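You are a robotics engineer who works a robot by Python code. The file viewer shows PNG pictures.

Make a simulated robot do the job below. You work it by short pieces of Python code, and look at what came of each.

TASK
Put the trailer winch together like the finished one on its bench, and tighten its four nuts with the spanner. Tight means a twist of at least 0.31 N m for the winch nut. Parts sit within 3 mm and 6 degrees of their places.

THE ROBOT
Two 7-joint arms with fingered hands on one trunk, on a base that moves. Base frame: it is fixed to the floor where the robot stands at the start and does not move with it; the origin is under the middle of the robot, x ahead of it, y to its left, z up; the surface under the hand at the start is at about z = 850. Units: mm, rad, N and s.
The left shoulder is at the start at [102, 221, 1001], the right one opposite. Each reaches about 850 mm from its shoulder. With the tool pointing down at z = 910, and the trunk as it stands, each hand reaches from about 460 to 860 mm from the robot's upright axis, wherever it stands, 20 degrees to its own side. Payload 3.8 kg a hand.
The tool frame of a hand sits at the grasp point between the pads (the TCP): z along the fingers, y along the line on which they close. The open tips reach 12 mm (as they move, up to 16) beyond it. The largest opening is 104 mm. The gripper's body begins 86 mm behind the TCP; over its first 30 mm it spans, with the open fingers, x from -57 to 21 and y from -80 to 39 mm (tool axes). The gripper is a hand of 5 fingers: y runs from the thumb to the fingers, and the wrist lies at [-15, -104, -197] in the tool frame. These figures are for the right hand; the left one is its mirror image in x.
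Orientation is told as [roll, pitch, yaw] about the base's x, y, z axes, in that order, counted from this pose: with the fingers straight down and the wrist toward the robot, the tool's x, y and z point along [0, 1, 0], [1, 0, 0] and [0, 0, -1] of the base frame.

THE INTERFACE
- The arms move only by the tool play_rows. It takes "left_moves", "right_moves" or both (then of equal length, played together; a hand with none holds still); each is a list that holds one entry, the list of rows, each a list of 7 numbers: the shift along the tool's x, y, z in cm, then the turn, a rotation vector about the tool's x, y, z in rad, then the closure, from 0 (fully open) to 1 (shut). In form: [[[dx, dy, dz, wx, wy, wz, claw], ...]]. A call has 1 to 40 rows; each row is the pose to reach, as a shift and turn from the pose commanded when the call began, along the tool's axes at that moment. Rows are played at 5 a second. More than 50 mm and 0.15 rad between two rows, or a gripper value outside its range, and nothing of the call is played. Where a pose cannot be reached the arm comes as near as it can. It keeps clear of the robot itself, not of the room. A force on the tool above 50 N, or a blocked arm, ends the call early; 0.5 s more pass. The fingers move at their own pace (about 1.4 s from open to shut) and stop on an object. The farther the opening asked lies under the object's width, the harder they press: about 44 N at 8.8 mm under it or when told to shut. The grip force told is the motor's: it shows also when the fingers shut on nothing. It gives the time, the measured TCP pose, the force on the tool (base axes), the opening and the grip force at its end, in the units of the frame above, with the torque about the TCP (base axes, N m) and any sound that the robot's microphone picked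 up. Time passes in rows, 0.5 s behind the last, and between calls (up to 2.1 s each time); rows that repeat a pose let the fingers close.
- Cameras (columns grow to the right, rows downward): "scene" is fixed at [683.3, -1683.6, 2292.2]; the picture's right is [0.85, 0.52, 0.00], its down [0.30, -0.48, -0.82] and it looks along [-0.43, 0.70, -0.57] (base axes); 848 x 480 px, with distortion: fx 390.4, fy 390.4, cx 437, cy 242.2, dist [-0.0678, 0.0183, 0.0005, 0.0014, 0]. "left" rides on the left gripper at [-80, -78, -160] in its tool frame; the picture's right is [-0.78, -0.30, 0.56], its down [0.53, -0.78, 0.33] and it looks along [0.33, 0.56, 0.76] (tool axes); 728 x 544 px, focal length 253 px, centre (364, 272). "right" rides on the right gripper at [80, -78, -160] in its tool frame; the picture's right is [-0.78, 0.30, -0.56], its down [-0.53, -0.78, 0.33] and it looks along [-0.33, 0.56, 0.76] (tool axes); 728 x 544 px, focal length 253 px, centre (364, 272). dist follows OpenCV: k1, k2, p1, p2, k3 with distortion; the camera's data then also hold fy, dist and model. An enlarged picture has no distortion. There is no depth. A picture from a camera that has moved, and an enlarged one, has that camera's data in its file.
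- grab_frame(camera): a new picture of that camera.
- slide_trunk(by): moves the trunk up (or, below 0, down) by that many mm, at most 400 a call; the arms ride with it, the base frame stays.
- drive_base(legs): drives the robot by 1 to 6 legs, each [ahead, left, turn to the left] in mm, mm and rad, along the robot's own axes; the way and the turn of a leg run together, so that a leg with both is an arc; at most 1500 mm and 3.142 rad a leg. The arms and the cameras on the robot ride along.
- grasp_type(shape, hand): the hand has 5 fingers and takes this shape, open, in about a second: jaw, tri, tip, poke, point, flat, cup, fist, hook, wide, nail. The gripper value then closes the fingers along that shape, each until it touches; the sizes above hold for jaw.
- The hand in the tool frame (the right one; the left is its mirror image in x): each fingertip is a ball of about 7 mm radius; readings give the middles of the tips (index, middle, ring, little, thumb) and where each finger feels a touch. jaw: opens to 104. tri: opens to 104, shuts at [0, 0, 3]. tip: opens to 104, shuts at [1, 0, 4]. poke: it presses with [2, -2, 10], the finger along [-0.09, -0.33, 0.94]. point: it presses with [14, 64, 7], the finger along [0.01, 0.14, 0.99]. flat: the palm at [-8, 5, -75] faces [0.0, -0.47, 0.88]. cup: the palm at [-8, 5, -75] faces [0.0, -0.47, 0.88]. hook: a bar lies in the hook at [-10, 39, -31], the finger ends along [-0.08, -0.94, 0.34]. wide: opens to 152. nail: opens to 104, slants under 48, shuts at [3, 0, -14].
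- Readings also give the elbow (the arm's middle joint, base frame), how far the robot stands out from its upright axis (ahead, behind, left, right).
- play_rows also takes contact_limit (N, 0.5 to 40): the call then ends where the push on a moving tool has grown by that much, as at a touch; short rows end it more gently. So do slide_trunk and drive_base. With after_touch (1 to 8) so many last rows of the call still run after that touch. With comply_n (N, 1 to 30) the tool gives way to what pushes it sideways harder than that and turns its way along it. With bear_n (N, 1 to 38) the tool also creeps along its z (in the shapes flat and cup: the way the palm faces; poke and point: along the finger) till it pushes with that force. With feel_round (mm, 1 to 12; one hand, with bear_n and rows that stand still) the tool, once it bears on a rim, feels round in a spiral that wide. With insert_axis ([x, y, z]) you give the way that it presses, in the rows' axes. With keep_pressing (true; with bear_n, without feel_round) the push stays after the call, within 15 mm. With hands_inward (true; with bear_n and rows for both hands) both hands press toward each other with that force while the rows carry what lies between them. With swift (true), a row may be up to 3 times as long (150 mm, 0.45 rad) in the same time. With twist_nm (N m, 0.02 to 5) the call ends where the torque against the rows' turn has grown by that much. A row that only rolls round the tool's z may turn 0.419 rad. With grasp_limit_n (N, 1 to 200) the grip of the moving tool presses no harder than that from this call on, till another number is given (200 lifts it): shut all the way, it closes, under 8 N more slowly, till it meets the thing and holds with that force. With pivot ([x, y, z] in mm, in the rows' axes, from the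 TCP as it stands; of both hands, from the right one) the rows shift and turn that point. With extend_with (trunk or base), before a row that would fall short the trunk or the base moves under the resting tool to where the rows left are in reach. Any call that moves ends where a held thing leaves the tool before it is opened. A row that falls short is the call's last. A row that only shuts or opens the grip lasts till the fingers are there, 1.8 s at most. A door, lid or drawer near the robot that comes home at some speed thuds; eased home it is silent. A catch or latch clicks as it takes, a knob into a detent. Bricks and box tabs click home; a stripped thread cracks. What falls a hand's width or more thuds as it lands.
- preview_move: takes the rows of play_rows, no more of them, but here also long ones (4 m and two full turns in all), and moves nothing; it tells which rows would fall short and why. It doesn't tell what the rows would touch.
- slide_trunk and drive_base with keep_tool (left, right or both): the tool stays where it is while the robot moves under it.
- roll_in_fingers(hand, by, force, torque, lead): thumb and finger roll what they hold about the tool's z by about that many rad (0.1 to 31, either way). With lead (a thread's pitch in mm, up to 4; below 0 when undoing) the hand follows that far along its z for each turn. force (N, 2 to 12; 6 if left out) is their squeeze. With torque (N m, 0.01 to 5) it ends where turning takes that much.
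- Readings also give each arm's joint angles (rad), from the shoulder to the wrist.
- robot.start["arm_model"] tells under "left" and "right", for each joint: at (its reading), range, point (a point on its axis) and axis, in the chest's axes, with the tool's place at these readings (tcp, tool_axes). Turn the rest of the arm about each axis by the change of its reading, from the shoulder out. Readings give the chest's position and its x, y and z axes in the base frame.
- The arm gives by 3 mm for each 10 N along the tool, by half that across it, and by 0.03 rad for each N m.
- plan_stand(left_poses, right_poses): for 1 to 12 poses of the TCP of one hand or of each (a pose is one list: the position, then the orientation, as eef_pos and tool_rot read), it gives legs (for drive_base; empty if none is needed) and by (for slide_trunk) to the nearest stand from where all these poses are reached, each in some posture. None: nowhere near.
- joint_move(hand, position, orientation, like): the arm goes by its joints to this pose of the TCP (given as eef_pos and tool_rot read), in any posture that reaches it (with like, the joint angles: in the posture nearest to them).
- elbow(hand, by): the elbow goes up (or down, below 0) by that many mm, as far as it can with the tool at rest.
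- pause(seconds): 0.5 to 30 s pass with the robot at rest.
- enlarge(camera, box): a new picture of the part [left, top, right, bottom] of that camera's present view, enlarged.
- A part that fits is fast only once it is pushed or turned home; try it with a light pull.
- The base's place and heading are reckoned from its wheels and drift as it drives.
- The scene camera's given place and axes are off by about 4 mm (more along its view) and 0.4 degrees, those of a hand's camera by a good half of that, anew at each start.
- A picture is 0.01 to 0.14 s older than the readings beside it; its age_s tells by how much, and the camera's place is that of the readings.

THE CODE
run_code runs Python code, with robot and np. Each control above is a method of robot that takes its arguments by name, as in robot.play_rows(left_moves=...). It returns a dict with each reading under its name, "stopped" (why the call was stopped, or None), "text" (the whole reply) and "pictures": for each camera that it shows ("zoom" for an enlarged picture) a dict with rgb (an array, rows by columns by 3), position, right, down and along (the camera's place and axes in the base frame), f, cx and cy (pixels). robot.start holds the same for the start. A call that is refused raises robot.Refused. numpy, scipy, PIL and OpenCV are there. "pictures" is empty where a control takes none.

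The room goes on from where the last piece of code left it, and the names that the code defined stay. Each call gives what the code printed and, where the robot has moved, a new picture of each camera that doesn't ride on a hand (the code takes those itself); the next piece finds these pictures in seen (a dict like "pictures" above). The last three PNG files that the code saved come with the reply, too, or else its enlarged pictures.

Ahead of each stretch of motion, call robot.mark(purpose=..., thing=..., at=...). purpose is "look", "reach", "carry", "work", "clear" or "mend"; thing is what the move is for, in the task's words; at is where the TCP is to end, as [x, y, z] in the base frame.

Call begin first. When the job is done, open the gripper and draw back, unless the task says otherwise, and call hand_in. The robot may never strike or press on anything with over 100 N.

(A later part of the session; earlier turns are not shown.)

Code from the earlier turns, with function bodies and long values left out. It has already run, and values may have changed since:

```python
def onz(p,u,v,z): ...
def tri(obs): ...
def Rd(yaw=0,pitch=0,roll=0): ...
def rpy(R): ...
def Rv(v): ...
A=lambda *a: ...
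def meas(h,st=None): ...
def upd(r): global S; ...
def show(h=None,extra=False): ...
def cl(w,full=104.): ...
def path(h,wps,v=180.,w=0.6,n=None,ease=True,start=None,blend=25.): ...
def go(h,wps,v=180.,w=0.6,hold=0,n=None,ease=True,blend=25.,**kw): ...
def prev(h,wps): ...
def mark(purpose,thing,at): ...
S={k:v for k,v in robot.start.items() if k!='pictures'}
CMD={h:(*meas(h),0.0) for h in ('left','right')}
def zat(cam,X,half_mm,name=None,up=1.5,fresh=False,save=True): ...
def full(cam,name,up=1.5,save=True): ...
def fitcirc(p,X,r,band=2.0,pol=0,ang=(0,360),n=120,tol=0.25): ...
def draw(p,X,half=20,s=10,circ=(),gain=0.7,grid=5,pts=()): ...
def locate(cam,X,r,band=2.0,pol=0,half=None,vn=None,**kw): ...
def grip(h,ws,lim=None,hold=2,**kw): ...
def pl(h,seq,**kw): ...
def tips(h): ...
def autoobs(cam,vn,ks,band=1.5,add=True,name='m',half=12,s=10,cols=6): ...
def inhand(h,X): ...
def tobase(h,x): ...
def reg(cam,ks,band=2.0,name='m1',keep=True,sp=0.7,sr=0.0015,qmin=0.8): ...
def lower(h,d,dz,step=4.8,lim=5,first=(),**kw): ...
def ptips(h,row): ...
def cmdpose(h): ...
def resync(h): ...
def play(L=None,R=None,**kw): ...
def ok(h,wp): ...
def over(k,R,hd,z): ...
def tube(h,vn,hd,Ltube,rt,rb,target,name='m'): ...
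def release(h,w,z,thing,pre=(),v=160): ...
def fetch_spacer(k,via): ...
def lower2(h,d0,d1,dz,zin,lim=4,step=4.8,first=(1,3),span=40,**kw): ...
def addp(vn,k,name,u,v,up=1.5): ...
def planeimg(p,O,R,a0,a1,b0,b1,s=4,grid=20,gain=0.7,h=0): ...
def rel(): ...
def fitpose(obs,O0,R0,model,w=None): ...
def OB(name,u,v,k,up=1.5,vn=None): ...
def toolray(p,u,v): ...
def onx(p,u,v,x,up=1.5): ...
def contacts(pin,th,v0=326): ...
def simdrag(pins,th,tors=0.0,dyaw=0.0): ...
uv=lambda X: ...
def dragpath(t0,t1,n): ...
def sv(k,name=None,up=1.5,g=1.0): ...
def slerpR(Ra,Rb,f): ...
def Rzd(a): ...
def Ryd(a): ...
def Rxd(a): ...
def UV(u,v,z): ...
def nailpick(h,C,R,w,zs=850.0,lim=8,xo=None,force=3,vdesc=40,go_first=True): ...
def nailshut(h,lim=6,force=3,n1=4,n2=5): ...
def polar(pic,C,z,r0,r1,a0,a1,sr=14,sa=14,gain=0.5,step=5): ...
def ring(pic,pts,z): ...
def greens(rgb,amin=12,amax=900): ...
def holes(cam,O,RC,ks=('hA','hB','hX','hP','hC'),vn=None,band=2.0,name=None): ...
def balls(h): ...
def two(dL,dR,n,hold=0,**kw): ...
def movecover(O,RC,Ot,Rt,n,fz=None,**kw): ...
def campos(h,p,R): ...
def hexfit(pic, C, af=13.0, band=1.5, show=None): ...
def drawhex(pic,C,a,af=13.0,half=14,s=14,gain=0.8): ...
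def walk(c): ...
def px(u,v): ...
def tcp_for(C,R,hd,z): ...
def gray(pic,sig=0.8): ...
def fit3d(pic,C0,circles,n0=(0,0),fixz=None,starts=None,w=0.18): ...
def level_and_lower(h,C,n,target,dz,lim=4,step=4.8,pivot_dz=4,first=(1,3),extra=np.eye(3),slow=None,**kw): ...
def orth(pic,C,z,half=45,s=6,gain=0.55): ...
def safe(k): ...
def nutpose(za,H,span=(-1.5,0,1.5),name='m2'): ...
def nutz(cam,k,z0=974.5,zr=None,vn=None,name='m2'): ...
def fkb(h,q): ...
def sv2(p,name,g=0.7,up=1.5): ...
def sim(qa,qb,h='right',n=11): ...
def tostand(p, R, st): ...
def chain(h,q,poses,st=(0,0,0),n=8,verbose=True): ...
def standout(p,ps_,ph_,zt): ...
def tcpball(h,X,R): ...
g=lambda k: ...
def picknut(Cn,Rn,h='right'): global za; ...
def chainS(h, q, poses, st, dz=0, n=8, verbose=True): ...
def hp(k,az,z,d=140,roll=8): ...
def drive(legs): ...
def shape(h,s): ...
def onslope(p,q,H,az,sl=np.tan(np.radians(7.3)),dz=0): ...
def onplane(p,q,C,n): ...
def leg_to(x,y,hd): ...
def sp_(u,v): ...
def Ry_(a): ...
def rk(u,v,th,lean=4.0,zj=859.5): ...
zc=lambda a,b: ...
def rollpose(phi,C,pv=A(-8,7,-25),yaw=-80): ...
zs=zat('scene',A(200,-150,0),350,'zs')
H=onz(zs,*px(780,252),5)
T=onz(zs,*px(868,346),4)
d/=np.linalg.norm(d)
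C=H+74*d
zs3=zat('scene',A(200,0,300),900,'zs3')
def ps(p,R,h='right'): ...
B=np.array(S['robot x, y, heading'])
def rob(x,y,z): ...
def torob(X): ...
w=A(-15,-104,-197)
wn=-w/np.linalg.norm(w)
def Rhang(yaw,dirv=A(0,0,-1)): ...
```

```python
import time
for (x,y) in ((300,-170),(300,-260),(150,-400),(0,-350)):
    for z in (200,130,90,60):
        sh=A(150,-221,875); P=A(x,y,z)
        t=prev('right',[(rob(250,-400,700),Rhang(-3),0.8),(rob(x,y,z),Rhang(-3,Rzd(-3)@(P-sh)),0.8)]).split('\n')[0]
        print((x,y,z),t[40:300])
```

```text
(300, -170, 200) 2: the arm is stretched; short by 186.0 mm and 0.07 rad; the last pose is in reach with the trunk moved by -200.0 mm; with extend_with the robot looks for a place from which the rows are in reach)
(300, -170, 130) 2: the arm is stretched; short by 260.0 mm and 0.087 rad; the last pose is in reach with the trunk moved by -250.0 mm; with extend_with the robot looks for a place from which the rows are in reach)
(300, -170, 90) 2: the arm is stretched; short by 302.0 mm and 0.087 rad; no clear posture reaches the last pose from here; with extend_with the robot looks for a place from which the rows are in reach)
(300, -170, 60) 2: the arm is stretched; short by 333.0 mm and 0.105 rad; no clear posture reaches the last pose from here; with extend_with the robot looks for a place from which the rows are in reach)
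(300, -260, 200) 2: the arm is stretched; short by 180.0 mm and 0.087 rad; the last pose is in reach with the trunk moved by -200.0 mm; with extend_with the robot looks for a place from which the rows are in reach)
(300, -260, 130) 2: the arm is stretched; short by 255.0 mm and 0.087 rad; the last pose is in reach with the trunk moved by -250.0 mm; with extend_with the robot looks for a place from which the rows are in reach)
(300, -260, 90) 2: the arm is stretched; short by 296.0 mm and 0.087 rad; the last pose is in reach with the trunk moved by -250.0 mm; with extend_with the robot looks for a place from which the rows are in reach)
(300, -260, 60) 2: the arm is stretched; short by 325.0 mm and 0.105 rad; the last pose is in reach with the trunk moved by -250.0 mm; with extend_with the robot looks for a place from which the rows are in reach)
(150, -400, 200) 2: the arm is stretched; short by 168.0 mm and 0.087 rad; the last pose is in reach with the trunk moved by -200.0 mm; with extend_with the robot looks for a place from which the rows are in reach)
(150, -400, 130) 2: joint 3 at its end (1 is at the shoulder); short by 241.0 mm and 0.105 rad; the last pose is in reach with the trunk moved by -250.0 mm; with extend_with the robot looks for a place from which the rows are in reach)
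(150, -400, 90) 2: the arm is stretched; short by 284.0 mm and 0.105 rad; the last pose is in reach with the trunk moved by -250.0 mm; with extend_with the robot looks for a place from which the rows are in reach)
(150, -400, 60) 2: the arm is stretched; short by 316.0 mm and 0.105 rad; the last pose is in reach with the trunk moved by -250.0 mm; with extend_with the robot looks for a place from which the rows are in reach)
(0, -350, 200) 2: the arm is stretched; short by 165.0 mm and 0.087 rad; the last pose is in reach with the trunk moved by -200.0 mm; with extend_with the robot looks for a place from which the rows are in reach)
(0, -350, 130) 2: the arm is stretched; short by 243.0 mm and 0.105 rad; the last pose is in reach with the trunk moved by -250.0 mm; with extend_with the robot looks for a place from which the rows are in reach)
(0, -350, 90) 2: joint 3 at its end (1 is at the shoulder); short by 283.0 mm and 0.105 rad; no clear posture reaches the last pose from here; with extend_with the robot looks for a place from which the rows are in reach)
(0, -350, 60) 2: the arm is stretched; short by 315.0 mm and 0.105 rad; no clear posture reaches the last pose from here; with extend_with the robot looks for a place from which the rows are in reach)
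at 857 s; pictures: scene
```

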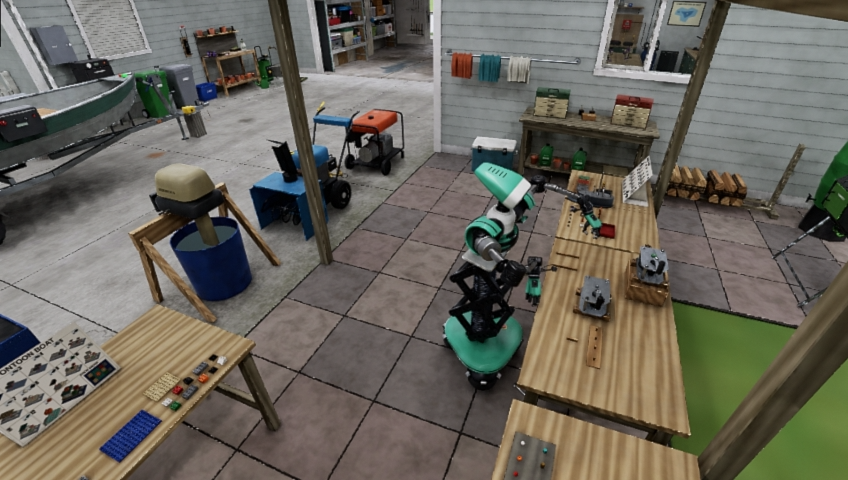

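```python
def reach(P,R):
    t=prev('right',[(rob(250,-400,700),Rhang(-3),0.8),(P,R,0.8)]).split('\n')[0]
    return 'last pose is in reach' in t or 'another posture' in t, t
def lowest(x,y,Rf,lo=-60,hi=160):
    if not reach(rob(x,y,hi),Rf(hi))[0]: return None
    while hi-lo>4:
        m=(hi+lo)/2
        if reach(rob(x,y,m),Rf(m))[0]: hi=m
        else: lo=m
    return round(hi)
t0=time.time()
for (x,y) in ((300,-260),(260,-320),(150,-400),(350,-260),(230,-380)):
    sh=A(150,-221,875)
    print((x,y),'hang',lowest(x,y,lambda z:Rhang(-3,Rzd(-3)@(A(x,y,z)-sh))),time.time()-t0)
```

```text
(300, -260) hang 43 4.546828985214233
(260, -320) hang 40 8.921709775924683
(150, -400) hang 47 13.471323490142822
(350, -260) hang 53 17.789809226989746
(230, -380) hang 47 22.359012126922607
at 857 s; pictures: scene
```

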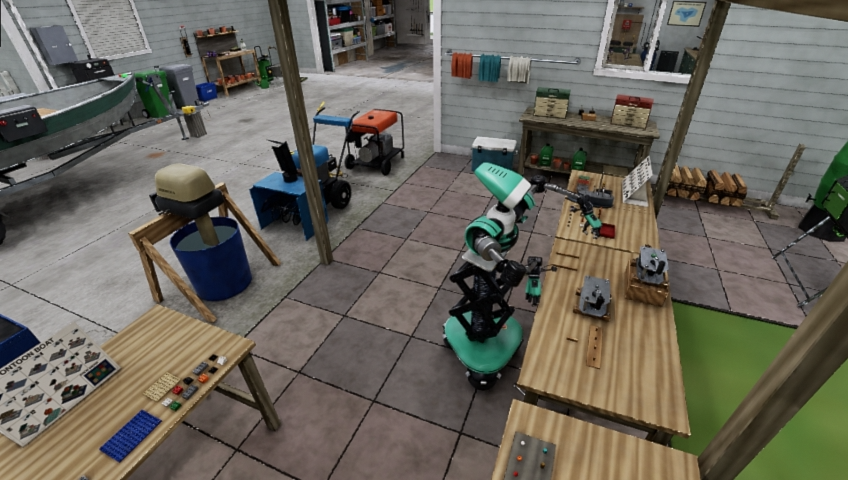

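```python
WR=A(-15,-104,-197)
def Rtip(yaw,tip,dirv):
    # orientation with wrist->tip along dirv
    R=Rd(yaw); a=R@(tip-WR); a/=np.linalg.norm(a); b=dirv/np.linalg.norm(dirv); ax=np.cross(a,b); s=np.linalg.norm(ax)
    return Rv(ax/s*np.arctan2(s,a@b))@R
SH=A(145,-221,873)
def lowtip(x,y,yaw,tip,lo=-60,hi=200):
    def f(z):
        R=Rtip(yaw-3.15,tip,Rzd(-3.15)@(A(x,y,z)-SH)); return reach(rob(x,y,z)-R@tip,R)[0]
    if not f(hi): return None
    while hi-lo>4:
        m=(hi+lo)/2
        if f(m): hi=m
        else: lo=m
    return round(hi)
FL=A(-8,106,-20); JW=A(0,59,3.5)
for x in (300,330,360,390):
    print('flat',x,[(y,lowtip(x,y,-90,FL)) for y in (-92,-140,-200)])
```

```text
flat 300 [(-92, None), (-140, None), (-200, None)]
flat 330 [(-92, None), (-140, None), (-200, -5)]
flat 360 [(-92, 196), (-140, 5), (-200, 1)]
flat 390 [(-92, 19), (-140, 13), (-200, 9)]
at 857 s; pictures: scene
```

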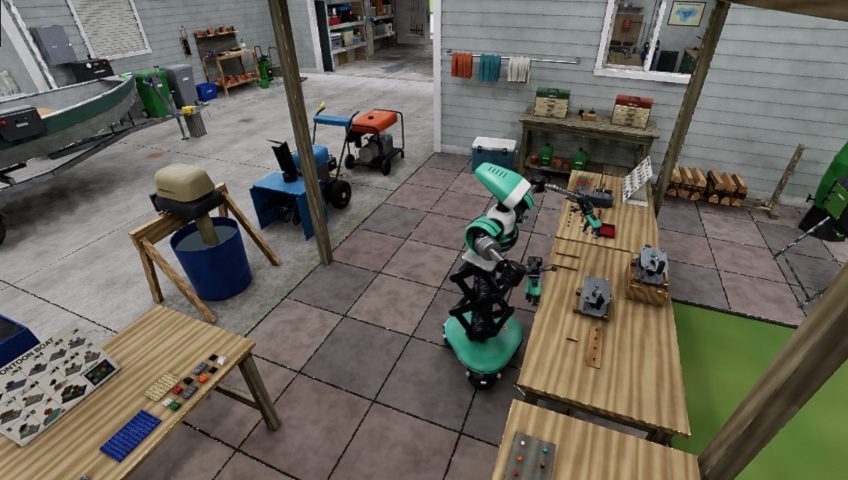

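```python
for (x,y) in ((290,-270),(250,-320),(200,-360),(320,-230)):
    print((x,y),[(yaw,lowtip(x,y,yaw,JW,hi=120)) for yaw in (0,-90,180,90)])
```

```text
(290, -270) [(0, 5), (-90, 5), (180, 5), (90, 5)]
(250, -320) [(0, 5), (-90, 5), (180, 5), (90, 5)]
(200, -360) [(0, 5), (-90, 5), (180, 5), (90, 5)]
(320, -230) [(0, 10), (-90, 10), (180, 10), (90, 10)]
at 857 s; pictures: scene
```

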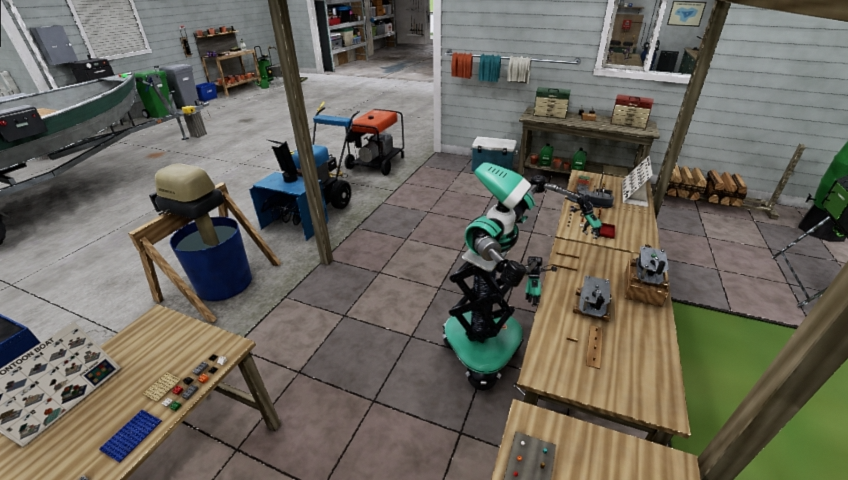

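```python
T=UV(-62,150,0); lg=leg_to(T[0],T[1],10); print(lg)
mark('mend','spanner on the floor',UV(290,-10,855))
drive([lg]); show('right'); show('left')
B=np.array(S['robot x, y, heading']); print(S['left_joint angles'])
```

```text
[-76.5189143392846, 88.76837675682948, 0.22953292519943294]
None [-81.4   133.8     0.174]
left [ 293.3  578.2 1021.4] [ 292.7  578.2 1020. ] [  0.1  -0.2 -10.4]
right [284.8  36.7 855.1] [285.4  36.8 855.2] [ -0.2  -0.1 -52.1]
right pos [284.8, 36.7, 855.1] rpy [ -0.3  -0.2 -52. ] F [0.3, 0.3, -0.4] T [-0.03, 0.04, -0.01] w 0.0 gf 21.6 q [1.733, 0.644, -2.061, 2.288, 1.063, -1.81, 2.78]
left pos [293.3, 578.2, 1021.4] rpy [  0.2  -0.1 -10.4] F [-0.6, 0.1, 1.2] T [0.01, 0.07, 0.01] w 34.7 gf 0.0 q [1.346, 1.698, -1.145, 2.051, 1.641, -0.986, 0.016]
[1.346, 1.698, -1.145, 2.051, 1.641, -0.986, 0.016]
at 860 s; pictures: scene
```

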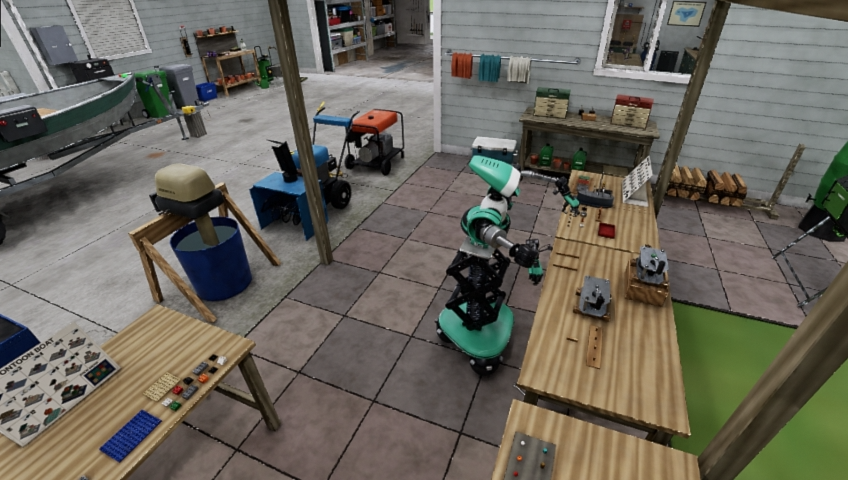

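```python
from scipy.optimize import least_squares
MOD={h:{k:np.array(v,float) for k,v in robot.start['arm_model'][h].items()} for h in ('left','right')}
def chest_now(): return np.array(S['chest position']),np.array(S['chest axes']).T
def FK(h,q,ch=None):
    m=MOD[h]; R=np.eye(3); t=np.zeros(3); pts=[]
    for i in range(7):
        P=R@m['point'][i]+t; a=R@m['axis'][i]; pts.append(P); Ri=Rv(a/np.linalg.norm(a)*(q[i]-m['at'][i]))
        R=Ri@R; t=Ri@(t-P)+P
    c,Rc=ch if ch is not None else chest_now()
    return c+Rc@(R@m['tcp']+t),Rc@R@m['tool_axes'].T,np.array(pts)@Rc.T+c
for h in ('left','right'):
    p,R,pts=FK(h,np.array(S[h+'_joint angles'])); print(h,p.round(1),meas(h)[0],pts[3].round(),S[h+'_elbow'],(R.T@(pts[5]-p)).round(1))
print(MOD['left']['range'])
from scipy.spatial.transform import Rotation as Rot
def IK(h,p,R,q0,ch=None,wq=3.0):
    rg=MOD[h]['range']
    def res(q):
        pp,RR_,_=FK(h,q,ch); return np.r_[pp-p,200*Rot.from_matrix(RR_@R.T).as_rotvec(),wq*(q-q0)]
    r=least_squares(res,np.clip(q0,rg[:,0]+1e-3,rg[:,1]-1e-3),bounds=(rg[:,0],rg[:,1])); return r.x,np.linalg.norm(r.fun[:3]),np.linalg.norm(r.fun[3:6])/200
HD=np.degrees(B[2])
def RR_(yaw,tilt): return Rzd(HD)@Rd(yaw)@Rv(A(np.radians(tilt),0,0))
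print((RR_(-90,40)@WR).round())
wR=[(rob(300,-270,860),RR_(-70,10),0.3),(rob(240,-340,720),RR_(-80,25),0.0),(rob(220,-350,520),RR_(-90,40),0.0)]
wL=[(rob(320,400,980),RR_(10,10),cl(35)),(rob(240,400,780),RR_(50,25),cl(35)),(rob(220,350,520),RR_(90,40),cl(35))]
for h,w in (('right',wR),('left',wL)):
    print(h,prev(h,w).split('\n')[0]); q=np.array(S[h+'_joint angles'])
    for i,(p,R,c) in enumerate(path(h,w,n=12)):
        q,e,ea=IK(h,p,R,q); pts=FK(h,q)[2]; cam=p+R@A(80 if h=='right' else -80,-78,-160)
        print(q.round(2),round(e,1),'tcp',torob(p).round(),'el',torob(pts[3]).round(),'wr',torob(pts[5]).round(),'cam',torob(cam).round())
```

```text
left [ 292.5  576.9 1022.2] [ 293.3  578.2 1021.4] [-135.  644. 1195.] [-134.5, 644.6, 1192.6] [  15.1 -104.5 -197.2]
right [285.5  35.7 856.4] [284.8  36.7 855.1] [ 268. -189. 1179.] [268.6, -188.1, 1178.4] [ -15.1 -104.4 -197.2]
[[-1.152  2.967]
 [-0.401  2.566]
 [-2.566  2.566]
 [ 0.035  2.513]
 [-2.862  2.862]
 [-2.007  2.007]
 [-3.002  3.002]]
[ -7. -49. 218.]
right every row is in reach
[ 1.74  0.69 -2.07  2.31  1.05 -1.79  2.77] 0.0 tcp [ 340. -170.  856.] el [ 280. -390. 1180.] wr [ 281.  -86. 1054.] cam [ 377.  -66. 1017.]
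[ 1.77  0.86 -2.11  2.4   1.02 -1.75  2.73] 0.0 tcp [ 328. -201.  857.] el [ 249. -428. 1184.] wr [ 275. -124. 1060.] cam [ 372. -106. 1022.]
[ 1.81  1.08 -2.16  2.47  0.97 -1.69  2.64] 0.0 tcp [ 313. -238.  859.] el [ 198. -470. 1184.] wr [ 268. -170. 1067.] cam [ 365. -154. 1027.]
[ 1.82  1.31 -2.21  2.51  0.9  -1.62  2.52] 0.0 tcp [ 297. -272.  850.] el [ 139. -499. 1176.] wr [ 261. -215. 1064.] cam [ 357. -201. 1022.]
[ 1.76  1.45 -2.28  2.48  0.8  -1.48  2.47] 0.0 tcp [ 279. -294.  812.] el [  98. -510. 1165.] wr [ 250. -252. 1029.] cam [ 346. -240.  987.]
[ 1.69  1.54 -2.35  2.4   0.73 -1.3   2.43] 0.0 tcp [ 261. -315.  769.] el [  68. -514. 1159.] wr [ 238. -288.  990.] cam [ 333. -278.  946.]
[ 1.63  1.57 -2.41  2.28  0.71 -1.1   2.42] 0.0 tcp [ 244. -335.  726.] el [  56. -515. 1157.] wr [ 226. -324.  949.] cam [ 321. -315.  904.]
[ 1.53  1.46 -2.45  2.13  0.71 -0.89  2.51] 0.0 tcp [ 236. -342.  677.] el [  84. -512. 1150.] wr [ 220. -345.  901.] cam [ 315. -338.  856.]
[ 1.39  1.32 -2.45  1.94  0.7  -0.67  2.63] 0.0 tcp [ 231. -345.  627.] el [ 119. -501. 1132.] wr [ 216. -362.  849.] cam [ 311. -356.  804.]
[ 1.22  1.17 -2.41  1.73  0.71 -0.47  2.73] 0.0 tcp [ 226. -347.  576.] el [ 146. -485. 1102.] wr [ 211. -379.  797.] cam [ 306. -374.  752.]
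[ 1.09  1.05 -2.39  1.53  0.76 -0.3   2.78] 0.0 tcp [ 221. -349.  534.] el [ 161. -467. 1071.] wr [ 207. -392.  753.] cam [ 302. -388.  708.]
[ 1.05  1.   -2.39  1.46  0.79 -0.24  2.78] 0.0 tcp [ 220. -350.  520.] el [ 165. -459. 1059.] wr [ 205. -397.  738.] cam [ 300. -393.  693.]
left every row is in reach
[ 1.34  1.75 -1.16  2.1   1.61 -0.98  0.1 ] 0.0 tcp [ 429.  376. 1015.] el [  21.  511. 1200.] wr [ 337.  420. 1214.] cam [ 335.  322. 1177.]
[ 1.32  1.89 -1.18  2.24  1.52 -0.99  0.33] 0.0 tcp [ 386.  386. 1001.] el [ -16.  505. 1214.] wr [ 300.  412. 1206.] cam [ 313.  315. 1168.]
[ 1.3   2.03 -1.22  2.37  1.45 -1.02  0.54] 0.0 tcp [339. 396. 986.] el [ -52.  494. 1228.] wr [ 264.  405. 1196.] cam [ 293.  312. 1156.]
[ 1.25  2.09 -1.31  2.43  1.32 -1.    0.78] 0.0 tcp [307. 400. 947.] el [ -64.  488. 1236.] wr [ 245.  400. 1162.] cam [ 289.  313. 1121.]
[ 1.19  2.05 -1.46  2.43  1.15 -0.97  1.05] 0.0 tcp [285. 400. 892.] el [ -53.  492. 1234.] wr [ 237.  398. 1110.] cam [ 294.  319. 1069.]
[ 1.14  1.98 -1.6   2.38  1.01 -0.94  1.31] 0.0 tcp [262. 400. 836.] el [ -35.  499. 1225.] wr [ 229.  398. 1057.] cam [ 298.  330. 1015.]
[ 1.09  1.88 -1.73  2.29  0.91 -0.9   1.57] 0.0 tcp [242. 399. 780.] el [ -11.  507. 1209.] wr [ 222.  400. 1002.] cam [300. 345. 958.]
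[ 1.04  1.72 -1.84  2.15  0.84 -0.8   1.82] 0.0 tcp [235. 388. 719.] el [  25.  512. 1182.] wr [220. 400. 942.] cam [305. 356. 899.]
[ 0.97  1.54 -1.9   1.98  0.81 -0.68  2.06] 0.0 tcp [231. 377. 659.] el [  63.  510. 1149.] wr [218. 399. 881.] cam [308. 366. 837.]
[ 0.86  1.36 -1.92  1.77  0.82 -0.54  2.26] 0.0 tcp [226. 365. 598.] el [  95.  499. 1109.] wr [213. 398. 819.] cam [307. 378. 775.]
[ 0.75  1.18 -1.91  1.55  0.89 -0.41  2.38] 0.0 tcp [222. 354. 541.] el [ 115.  479. 1065.] wr [207. 397. 760.] cam [303. 389. 715.]
[ 0.72  1.11 -1.91  1.45  0.95 -0.35  2.4 ] 0.0 tcp [220. 350. 520.] el [ 121.  469. 1048.] wr [205. 397. 738.] cam [300. 393. 693.]
at 860 s; pictures: scene
```

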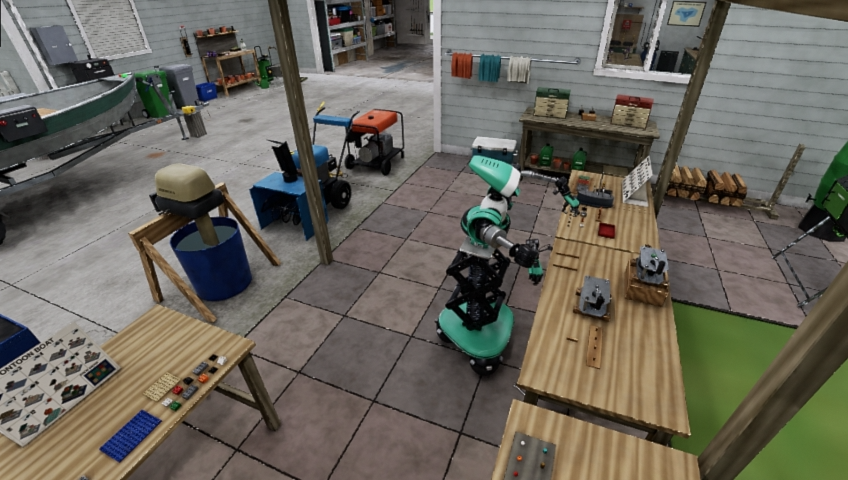

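```python
mark('mend','spanner on the floor',wR[-1][0])
n=20
r=play(L=path('left',wL,n=n),R=path('right',wR,n=n),grasp_limit_n=20); show('right'); show('left')
fr=full('right','fr'); fl=full('left','fl')
```

```text
right pos [195.1, -172.7, 519.8] rpy [ -0.2  40.2 -80.1] F [-0.1, 0.4, 0.0] T [0.03, 0.01, -0.04] w 97.0 gf 0.1 q [0.853, 1.087, -2.096, 1.457, 0.934, -0.316, 2.487]
   | left joints allow a turn about the tool's z of: [0.524, -1.396]
   | right joints allow a turn about the tool's z of: [1.396, -0.524]
left pos [74.2, 515.8, 519.7] rpy [  0.  40. 100.] F [0.0, -0.6, 0.4] T [-0.04, -0.01, 0.02] w 34.7 gf 0.1 q [0.735, 1.117, -1.936, 1.461, 0.935, -0.353, 2.421]
   | left joints allow a turn about the tool's z of: [0.524, -1.396]
   | right joints allow a turn about the tool's z of: [1.396, -0.524]
at 865 s; pictures: scene, fr.png, fl.png
```

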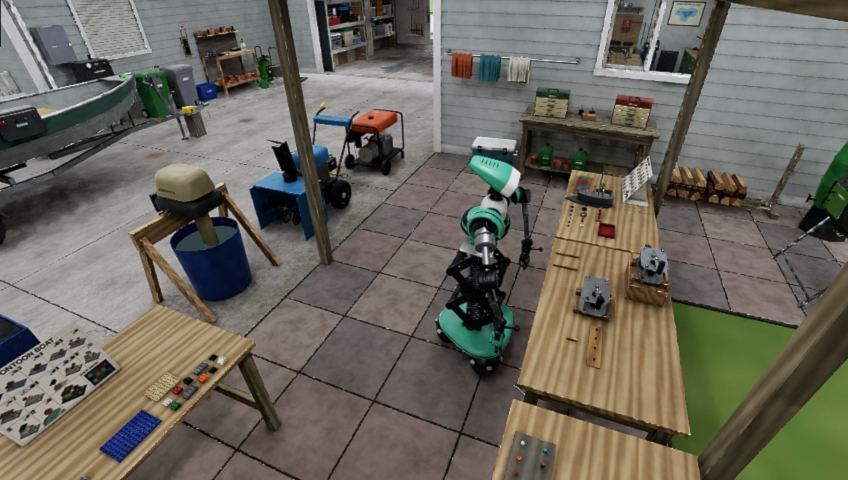

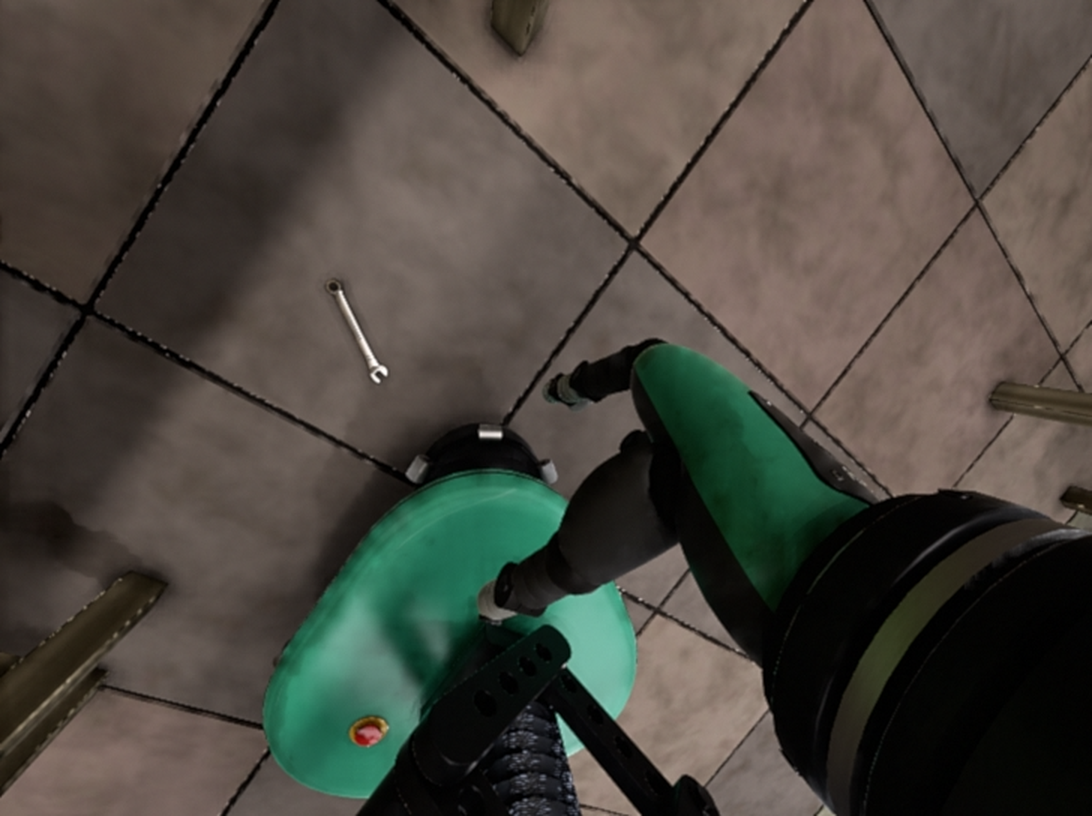

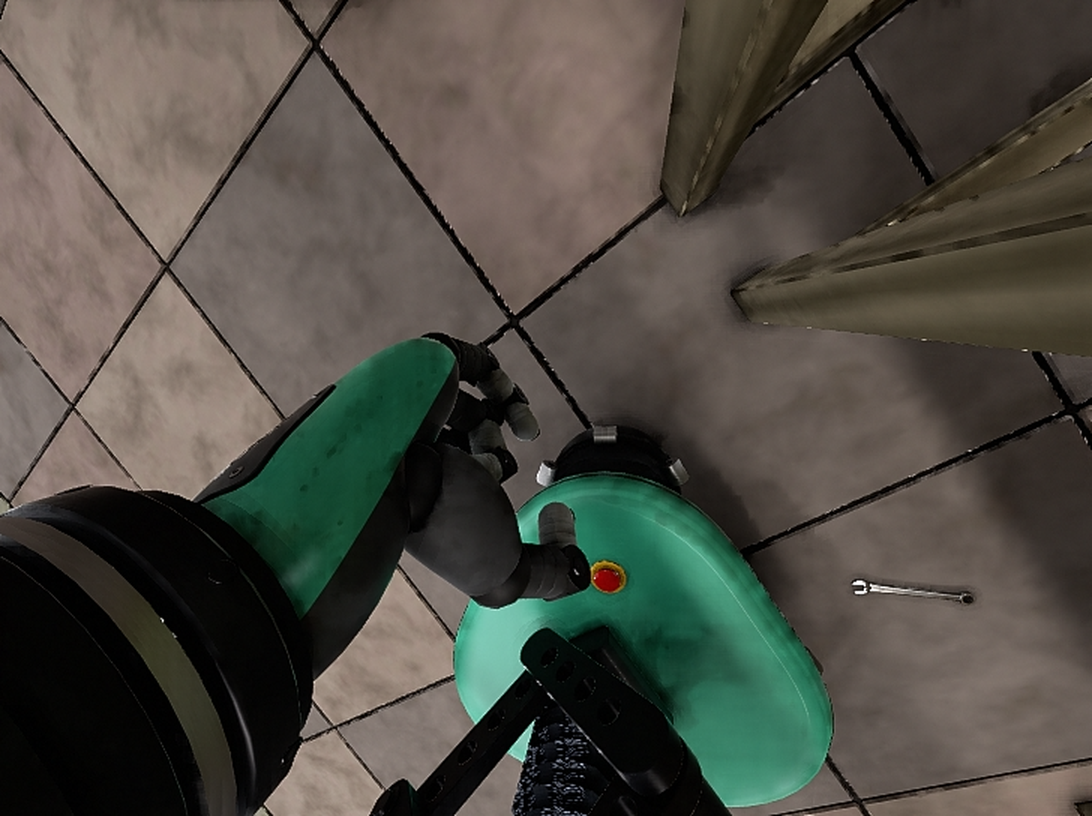

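```python
for nm,a,b in (('head',(378,373),(860,587)),('ring',(333,287),(967,597))):
    X,res=tri([(fr,*px(*a)),(fl,*px(*b))]); print(nm,X.round(1),res,torob(X).round(1),torob(onz(fr,*px(*a),5)).round(1),torob(onz(fl,*px(*b),5)).round(1))
for q in ((520,55),(493,28),(537,25),(165,583),(135,572),(105,672)): print('fr',q,torob(onz(fr,*px(*q),0)).round(),uv(onz(fr,*px(*q),0)).round())
for q in ((731,292),(749,321),(762,265),(682,216),(661,190)): print('fl',q,torob(onz(fl,*px(*q),0)).round(),uv(onz(fl,*px(*q),0)).round())
print('wheel',[torob(onz(fr,*px(*q),60)).round() for q in ((490,422),(405,475),(555,475),(440,435))])
mark('mend','spanner on the floor',rob(220,-350,330))
r=robot.slide_trunk(by=-190); upd(r); resync('left'); resync('right'); print(r['stopped']); show('right'); show('left')
for k in ('trunk travel left (down, up)','stands out','chest position','chest axes'): print(k,S[k])
zs3=zat('scene',A(150,100,700),700,'zs3')
```

```text
head [291.8 -34.9   6.8] [0.85 0.85] [ 338.3 -230.8    6.8] [ 337.6 -230.4    5. ] [ 339.3 -232.4    5. ]
ring [429.2 -92.   10.1] [2.53 2.53] [ 463.8 -310.8   10.1] [ 462.4 -310.2    5. ] [ 467.6 -316.6    5. ]
fr (520, 55) [ 426. -769.    0.] [ 369. -624.]
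fr (493, 28) [ 476. -768.    0.] [ 418. -622.]
fr (537, 25) [ 430. -819.    0.] [ 372. -673.]
fr (165, 583) [429. 279.   0.] [373. 425.]
fr (135, 572) [475. 278.   0.] [419. 423.]
fr (105, 672) [430. 481.   0.] [374. 627.]
fl (731, 292) [430. 332.   0.] [373. 478.]
fl (749, 321) [428. 276.   0.] [372. 422.]
fl (762, 265) [487. 340.   0.] [430. 485.]
fl (682, 216) [433. 477.   0.] [376. 622.]
fl (661, 190) [428. 529.   0.] [372. 675.]
wheel [array([ 143., -273.,   60.]), array([ 209., -118.,   60.]), array([ -18., -254.,   60.]), array([ 200., -208.,   60.])]
None
right pos [195.6, -173.2, 330.8] rpy [  0.1  40.1 -79.9] F [-1.3, 0.3, 0.5] T [0.01, -0.06, 0.0] w 97.0 gf 0.0 q [0.164, 1.278, -1.044, 1.71, 0.665, -0.469, 2.388]
left pos [74.1, 516.4, 331.8] rpy [ 0.2 39.8 99.9] F [0.5, 0.8, -0.7] T [-0.01, -0.03, 0.02] w 34.7 gf 0.1 q [0.113, 1.276, -0.991, 1.71, 0.667, -0.473, 2.379]
trunk travel left (down, up) [-65.0, 391.0]
stands out [306.0, 366.0, 561.0, 561.0]
chest position [-2.1, 146.1, 972.8]
chest axes [[0.9095, 0.1565, -0.385], [-0.1696, 0.9855, 0.0], [0.3795, 0.0653, 0.9229]]
at 871 s; pictures: scene, zs3.png
```

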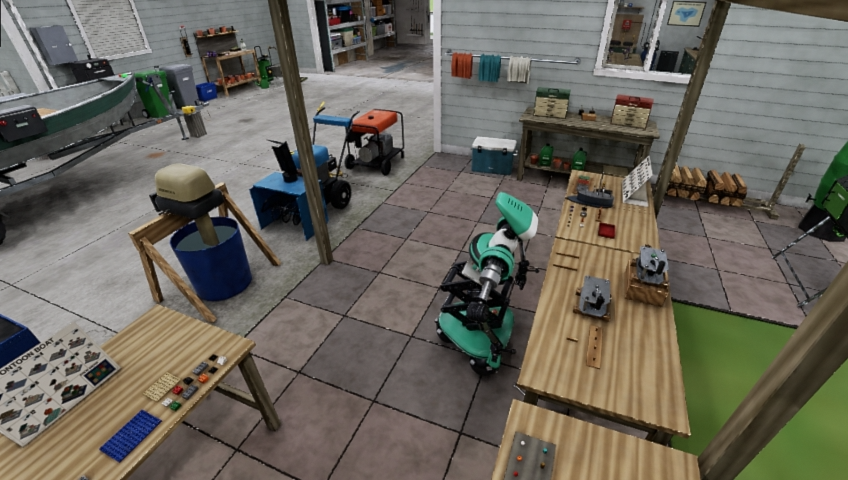

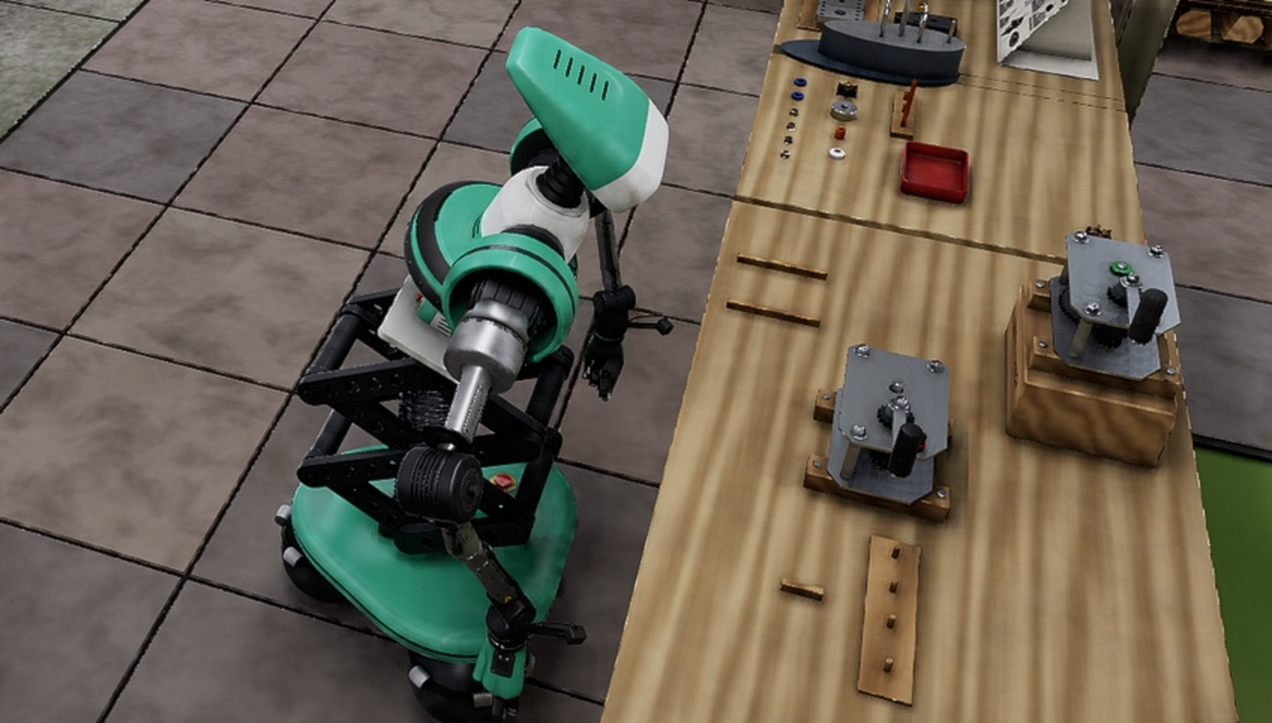

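```python
r=robot.slide_trunk(by=-65); upd(r); resync('left'); resync('right'); print(r['stopped']); show('right'); show('left')
for k in ('trunk travel left (down, up)','stands out','chest position','chest axes'): print(k,S[k])
for h in ('right','left'): print(h,'shoulder',torob(FK(h,np.array(S[h+'_joint angles']))[2][1]).round(1))
shape('right','flat'); print(S['right_fingertips'],CMD['right'][2])
ft=np.array(S['right_fingertips']); print(np.linalg.norm(ft-WR,axis=1).round(1))
fr=full('right','fr')
```

```text
None
right pos [196.1, -172.8, 267.4] rpy [ -0.4  40.  -80. ] F [0.0, -0.4, -0.8] T [-0.01, -0.02, -0.03] w 97.0 gf 0.1 q [-0.309, 1.21, -0.401, 1.824, 0.628, -0.538, 2.244]
left pos [75.0, 516.2, 265.9] rpy [-0.2 39.7 99.6] F [0.4, -0.4, 0.7] T [0.01, 0.0, 0.04] w 34.7 gf 0.1 q [-0.36, 1.183, -0.344, 1.822, 0.618, -0.539, 2.227]
trunk travel left (down, up) [0.0, 456.0]
stands out [361.0, 366.0, 561.0, 563.0]
chest position [33.6, 152.1, 891.3]
chest axes [[0.8478, 0.1458, -0.5099], [-0.1695, 0.9855, 0.0], [0.5025, 0.0865, 0.8603]]
right shoulder [ 149.7 -223.1  871.3]
left shoulder [151.3 219.1 871.3]
[[12.0, 93.2, -22.0], [-10.1, 101.0, -15.0], [-32.2, 88.9, -14.6], [-55.1, 68.5, -28.7], [46.4, 53.4, -44.6]] 0.0
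[265.  274.2 266.  244.3 227.5]
at 878 s; pictures: scene, fr.png
```

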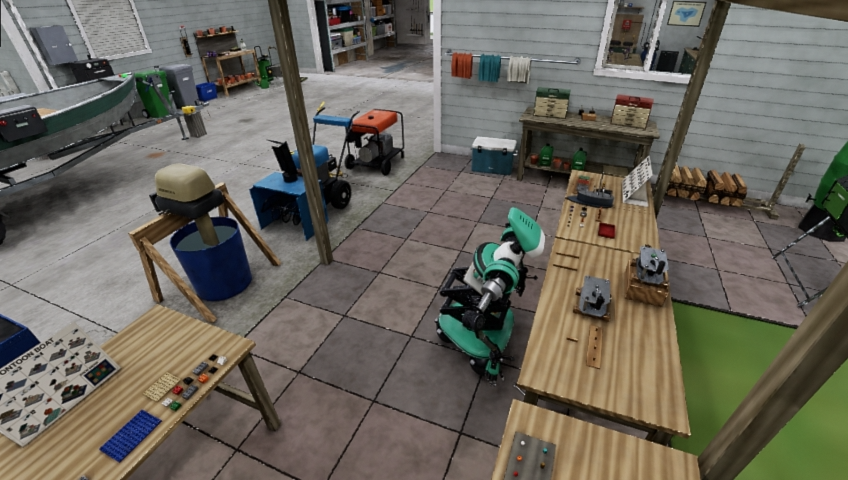

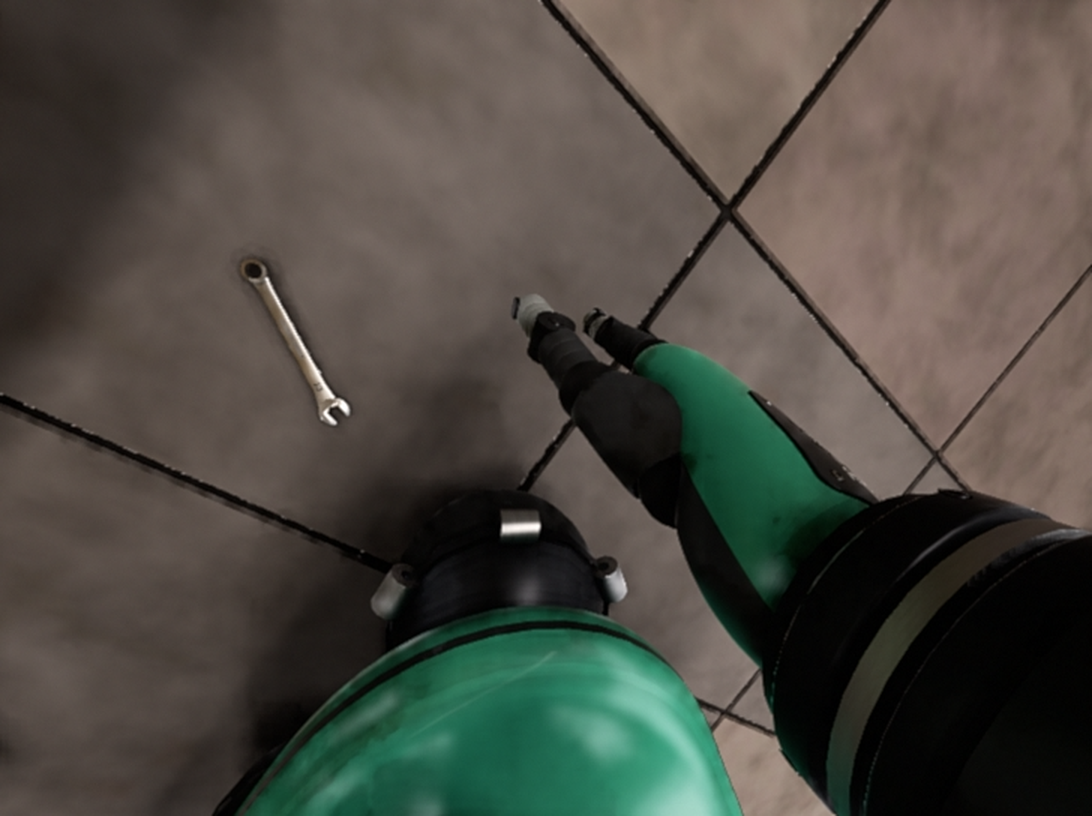

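```python
SH=A(150,-222,871.3); MID=A(-10.1,101,-15)
q=np.array(S['right_joint angles']); 
for q4 in (0.035,0.1,0.2,0.3): 
    q[3]=q4; P=FK('right',q)[2]; print(q4,np.linalg.norm(P[5]-P[1]).round(1))
def tipose(h,x,y,z,yaw,tip=MID,lean=(0,0)):
    m=A(1,1,1) if h=='right' else A(-1,1,1); sh=SH*(A(1,1,1) if h=='right' else A(1,-1,1))
    d=A(x,y,z)-sh; d/=np.linalg.norm(d); d=d+A(np.radians(lean[0]),np.radians(lean[1]),0)
    R=Rd(yaw); a=R@((tip-WR)*m); a/=np.linalg.norm(a); b=d/np.linalg.norm(d); ax=np.cross(a,b); s=np.linalg.norm(ax)
    R=Rzd(HD)@Rv(ax/s*np.arctan2(s,a@b))@R
    return (rob(x,y,z)-R@(tip*m),R,0.0)
def low2(x,y,yaw=-90,lean=(0,0),lo=-40,hi=60,tip=MID):
    def f(z):
        t=prev('right',[tipose('right',380,-280,120,yaw,tip),tipose('right',x+10,y,z+50,yaw,tip,lean),tipose('right',x,y,z,yaw,tip,lean)]).split('\n')[0]
        return t.startswith('every'),t
    o,t=f(hi)
    if not o: return t[30:130]
    while hi-lo>1.6:
        m=(hi+lo)/2
        if f(m)[0]: hi=m
        else: lo=m
    return round(hi,1)
for (x,y) in ((338,-231),(340,-180),(360,-140),(380,-92),(360,-92),(340,-92),(340,-120)):
    print((x,y),low2(x,y),'geom',round(871.3-np.sqrt((622.8+274.2)**2-(x-150)**2-(y+222)**2),1))
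```

```text
0.035 620.9
0.1 622.2
0.2 622.8
0.3 621.9
(338, -231) -8.8 geom -5.7
(340, -180) -7.2 geom -4.3
(360, -140) -0.9 geom 3.1
(380, -92) 10.0 geom 14.1
(360, -92) 44.4 geom 9.0
(340, -92) ow 2, 3 (row 2: the arm would meet the robot's body; short by 8.0 mm and 0.017 rad; no clear posture geom 4.3
(340, -120) ow 3 (row 3: the arm would meet the robot's body; short by 31.0 mm and 0.017 rad; no clear posture r geom 0.6
at 878 s; pictures: scene
```

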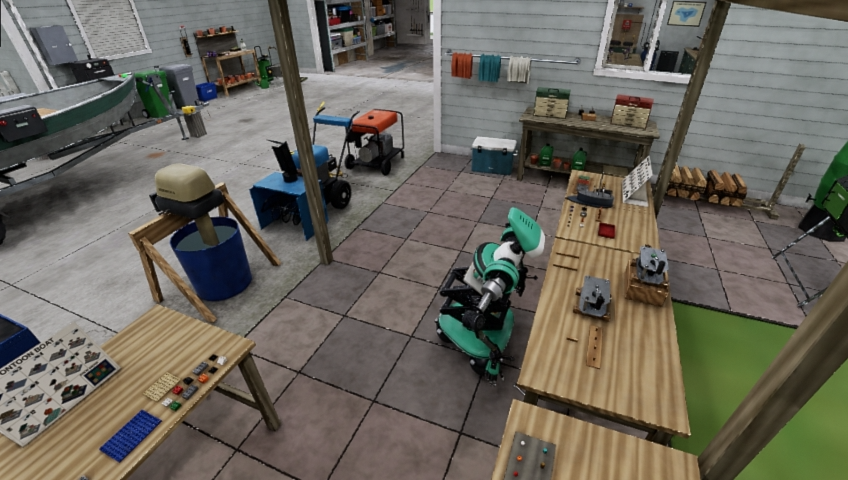

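```python
zh=zat('right',rob(338,-231,5),45,'zh'); zr=zat('right',rob(463,-310,5),45,'zr')
sc=full('scene','sc',save=False)
for nm,q in (('post',(327,262)),('lego bench leg',(275,428)),('lego corner',(252,343)),('bead bench corner',(513,400))):
    try: print(nm,uv(onz(seen['scene'],q[0],q[1],0 if 'corner' not in nm else 850)).round())
    except Exception as e: print(e)
```

```text
post [-1701.   625.]
lego bench leg [-1027.  -905.]
lego corner [-894. -929.]
bead bench corner [ 323. -775.]
at 878 s; pictures: zh.png, zr.png
```

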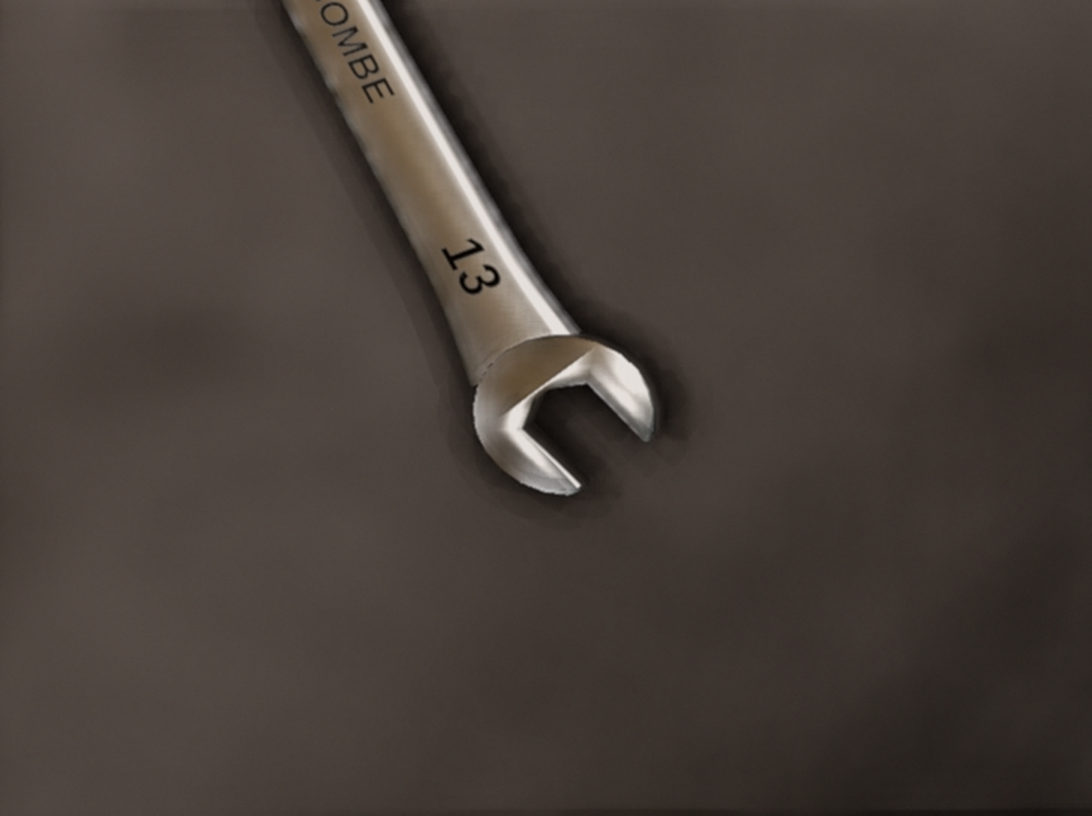

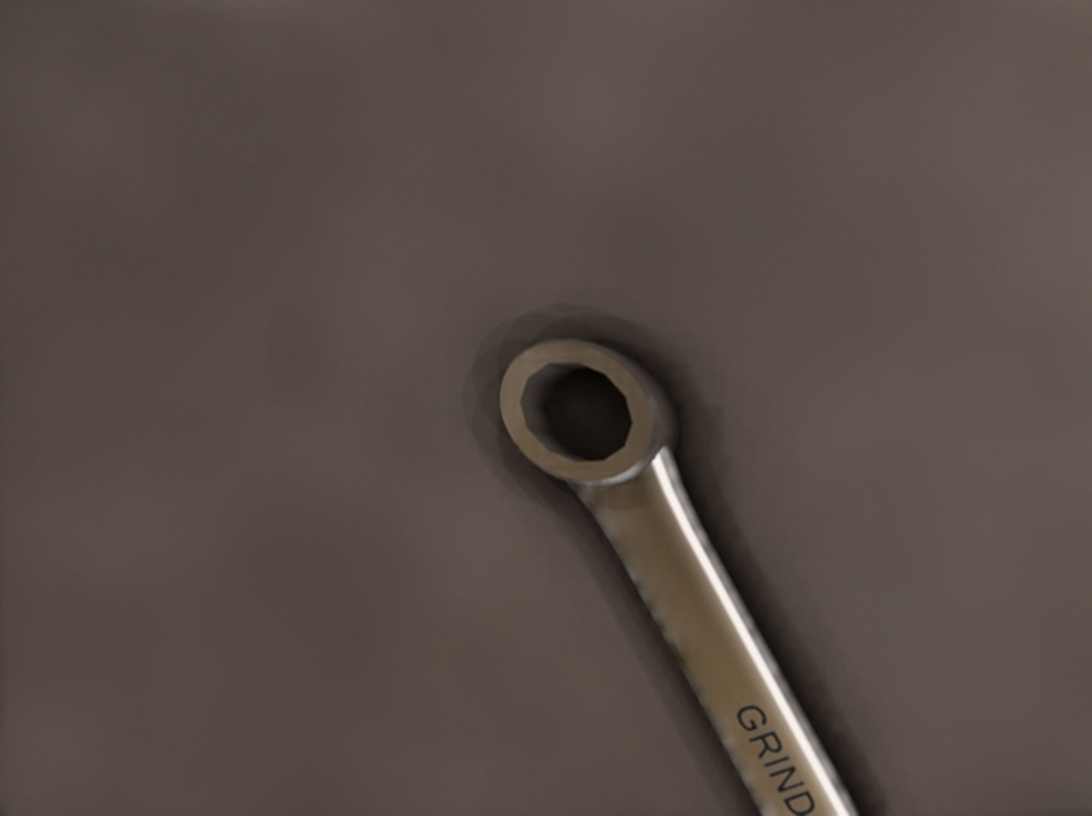

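```python
zt=8.0
P={k:onz(zh,*px(*q),zt) for k,q in dict(tL=(648,440),cL=(589,383),cR=(521,430),tR=(580,488)).items()}
Oj=(P['cL']+P['cR'])/2; d=(P['tL']-P['cL'])+(P['tR']-P['cR']); d/=np.linalg.norm(d); Oj=Oj+3.9*d
Rc=onz(zr,*px(577,412),10.5); print(torob(Oj).round(1),torob(Rc).round(1),np.linalg.norm((Rc-Oj)[:2]))
od=[onz(zr,*px(*q),10.5) for q in ((500,400),(560,339),(625,365),(654,420),(597,484),(530,460))]; idm=[onz(zr,*px(*q),10.5) for q in ((520,400),(556,362),(582,364),(631,420),(625,448),(600,461),(548,450))]
print([np.linalg.norm((a-Rc)[:2]).round(1) for a in od],[np.linalg.norm((a-Rc)[:2]).round(1) for a in idm])
for z in (4,2.5,1): print(z,np.linalg.norm((onz(zr,*px(545,415),z)-Rc)[:2]).round(1),np.linalg.norm((onz(zr,*px(678,430),z)-Rc)[:2]).round(1))
ax=(Rc-Oj); ax[2]=0; ax/=np.linalg.norm(ax); PP=torob(Oj+22*ax); print(PP)
wps=[tipose('right',300,-330,150,-90),tipose('right',PP[0],PP[1],50,-90),tipose('right',PP[0],PP[1],28,-90)]
if ok('right',wps):
    mark('mend','spanner on the floor',wps[-1][0])
    go('right',wps,v=130); show('right'); print(S['right_elbow'],torob(tobase('right',MID)).round(1))
    fr=full('right','fr'); fl=full('left','fl'); zl=zat('left',rob(PP[0],PP[1],20),70,'zl')
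```

```text
[ 334.3 -231.4    8. ] [ 459.5 -313.1   10.5] 149.50985520566493
[np.float64(10.1), np.float64(10.5), np.float64(10.4), np.float64(10.3), np.float64(10.6), np.float64(10.4)] [np.float64(7.5), np.float64(7.4), np.float64(7.2), np.float64(7.2), np.float64(7.6), np.float64(7.4), np.float64(7.4)]
4 7.1 11.0
2.5 7.7 10.4
1 8.3 9.9
[ 352.677 -243.394    8.   ]
right pos [282.4, 31.5, 91.2] rpy [ 17.2  44.1 -61.1] F [-0.1, -0.5, 0.1] T [0.02, 0.02, -0.01] w 0.0 gf 0.0 q [0.471, 0.358, -0.806, 0.841, 0.538, -0.314, 1.812]
   | right joints allow a turn about the tool's z of: [0.873, -0.698]
[120.9, -138.6, 590.0] [ 353.4 -244.4   29. ]
at 881 s; pictures: scene, fr.png, fl.png, zl.png
```

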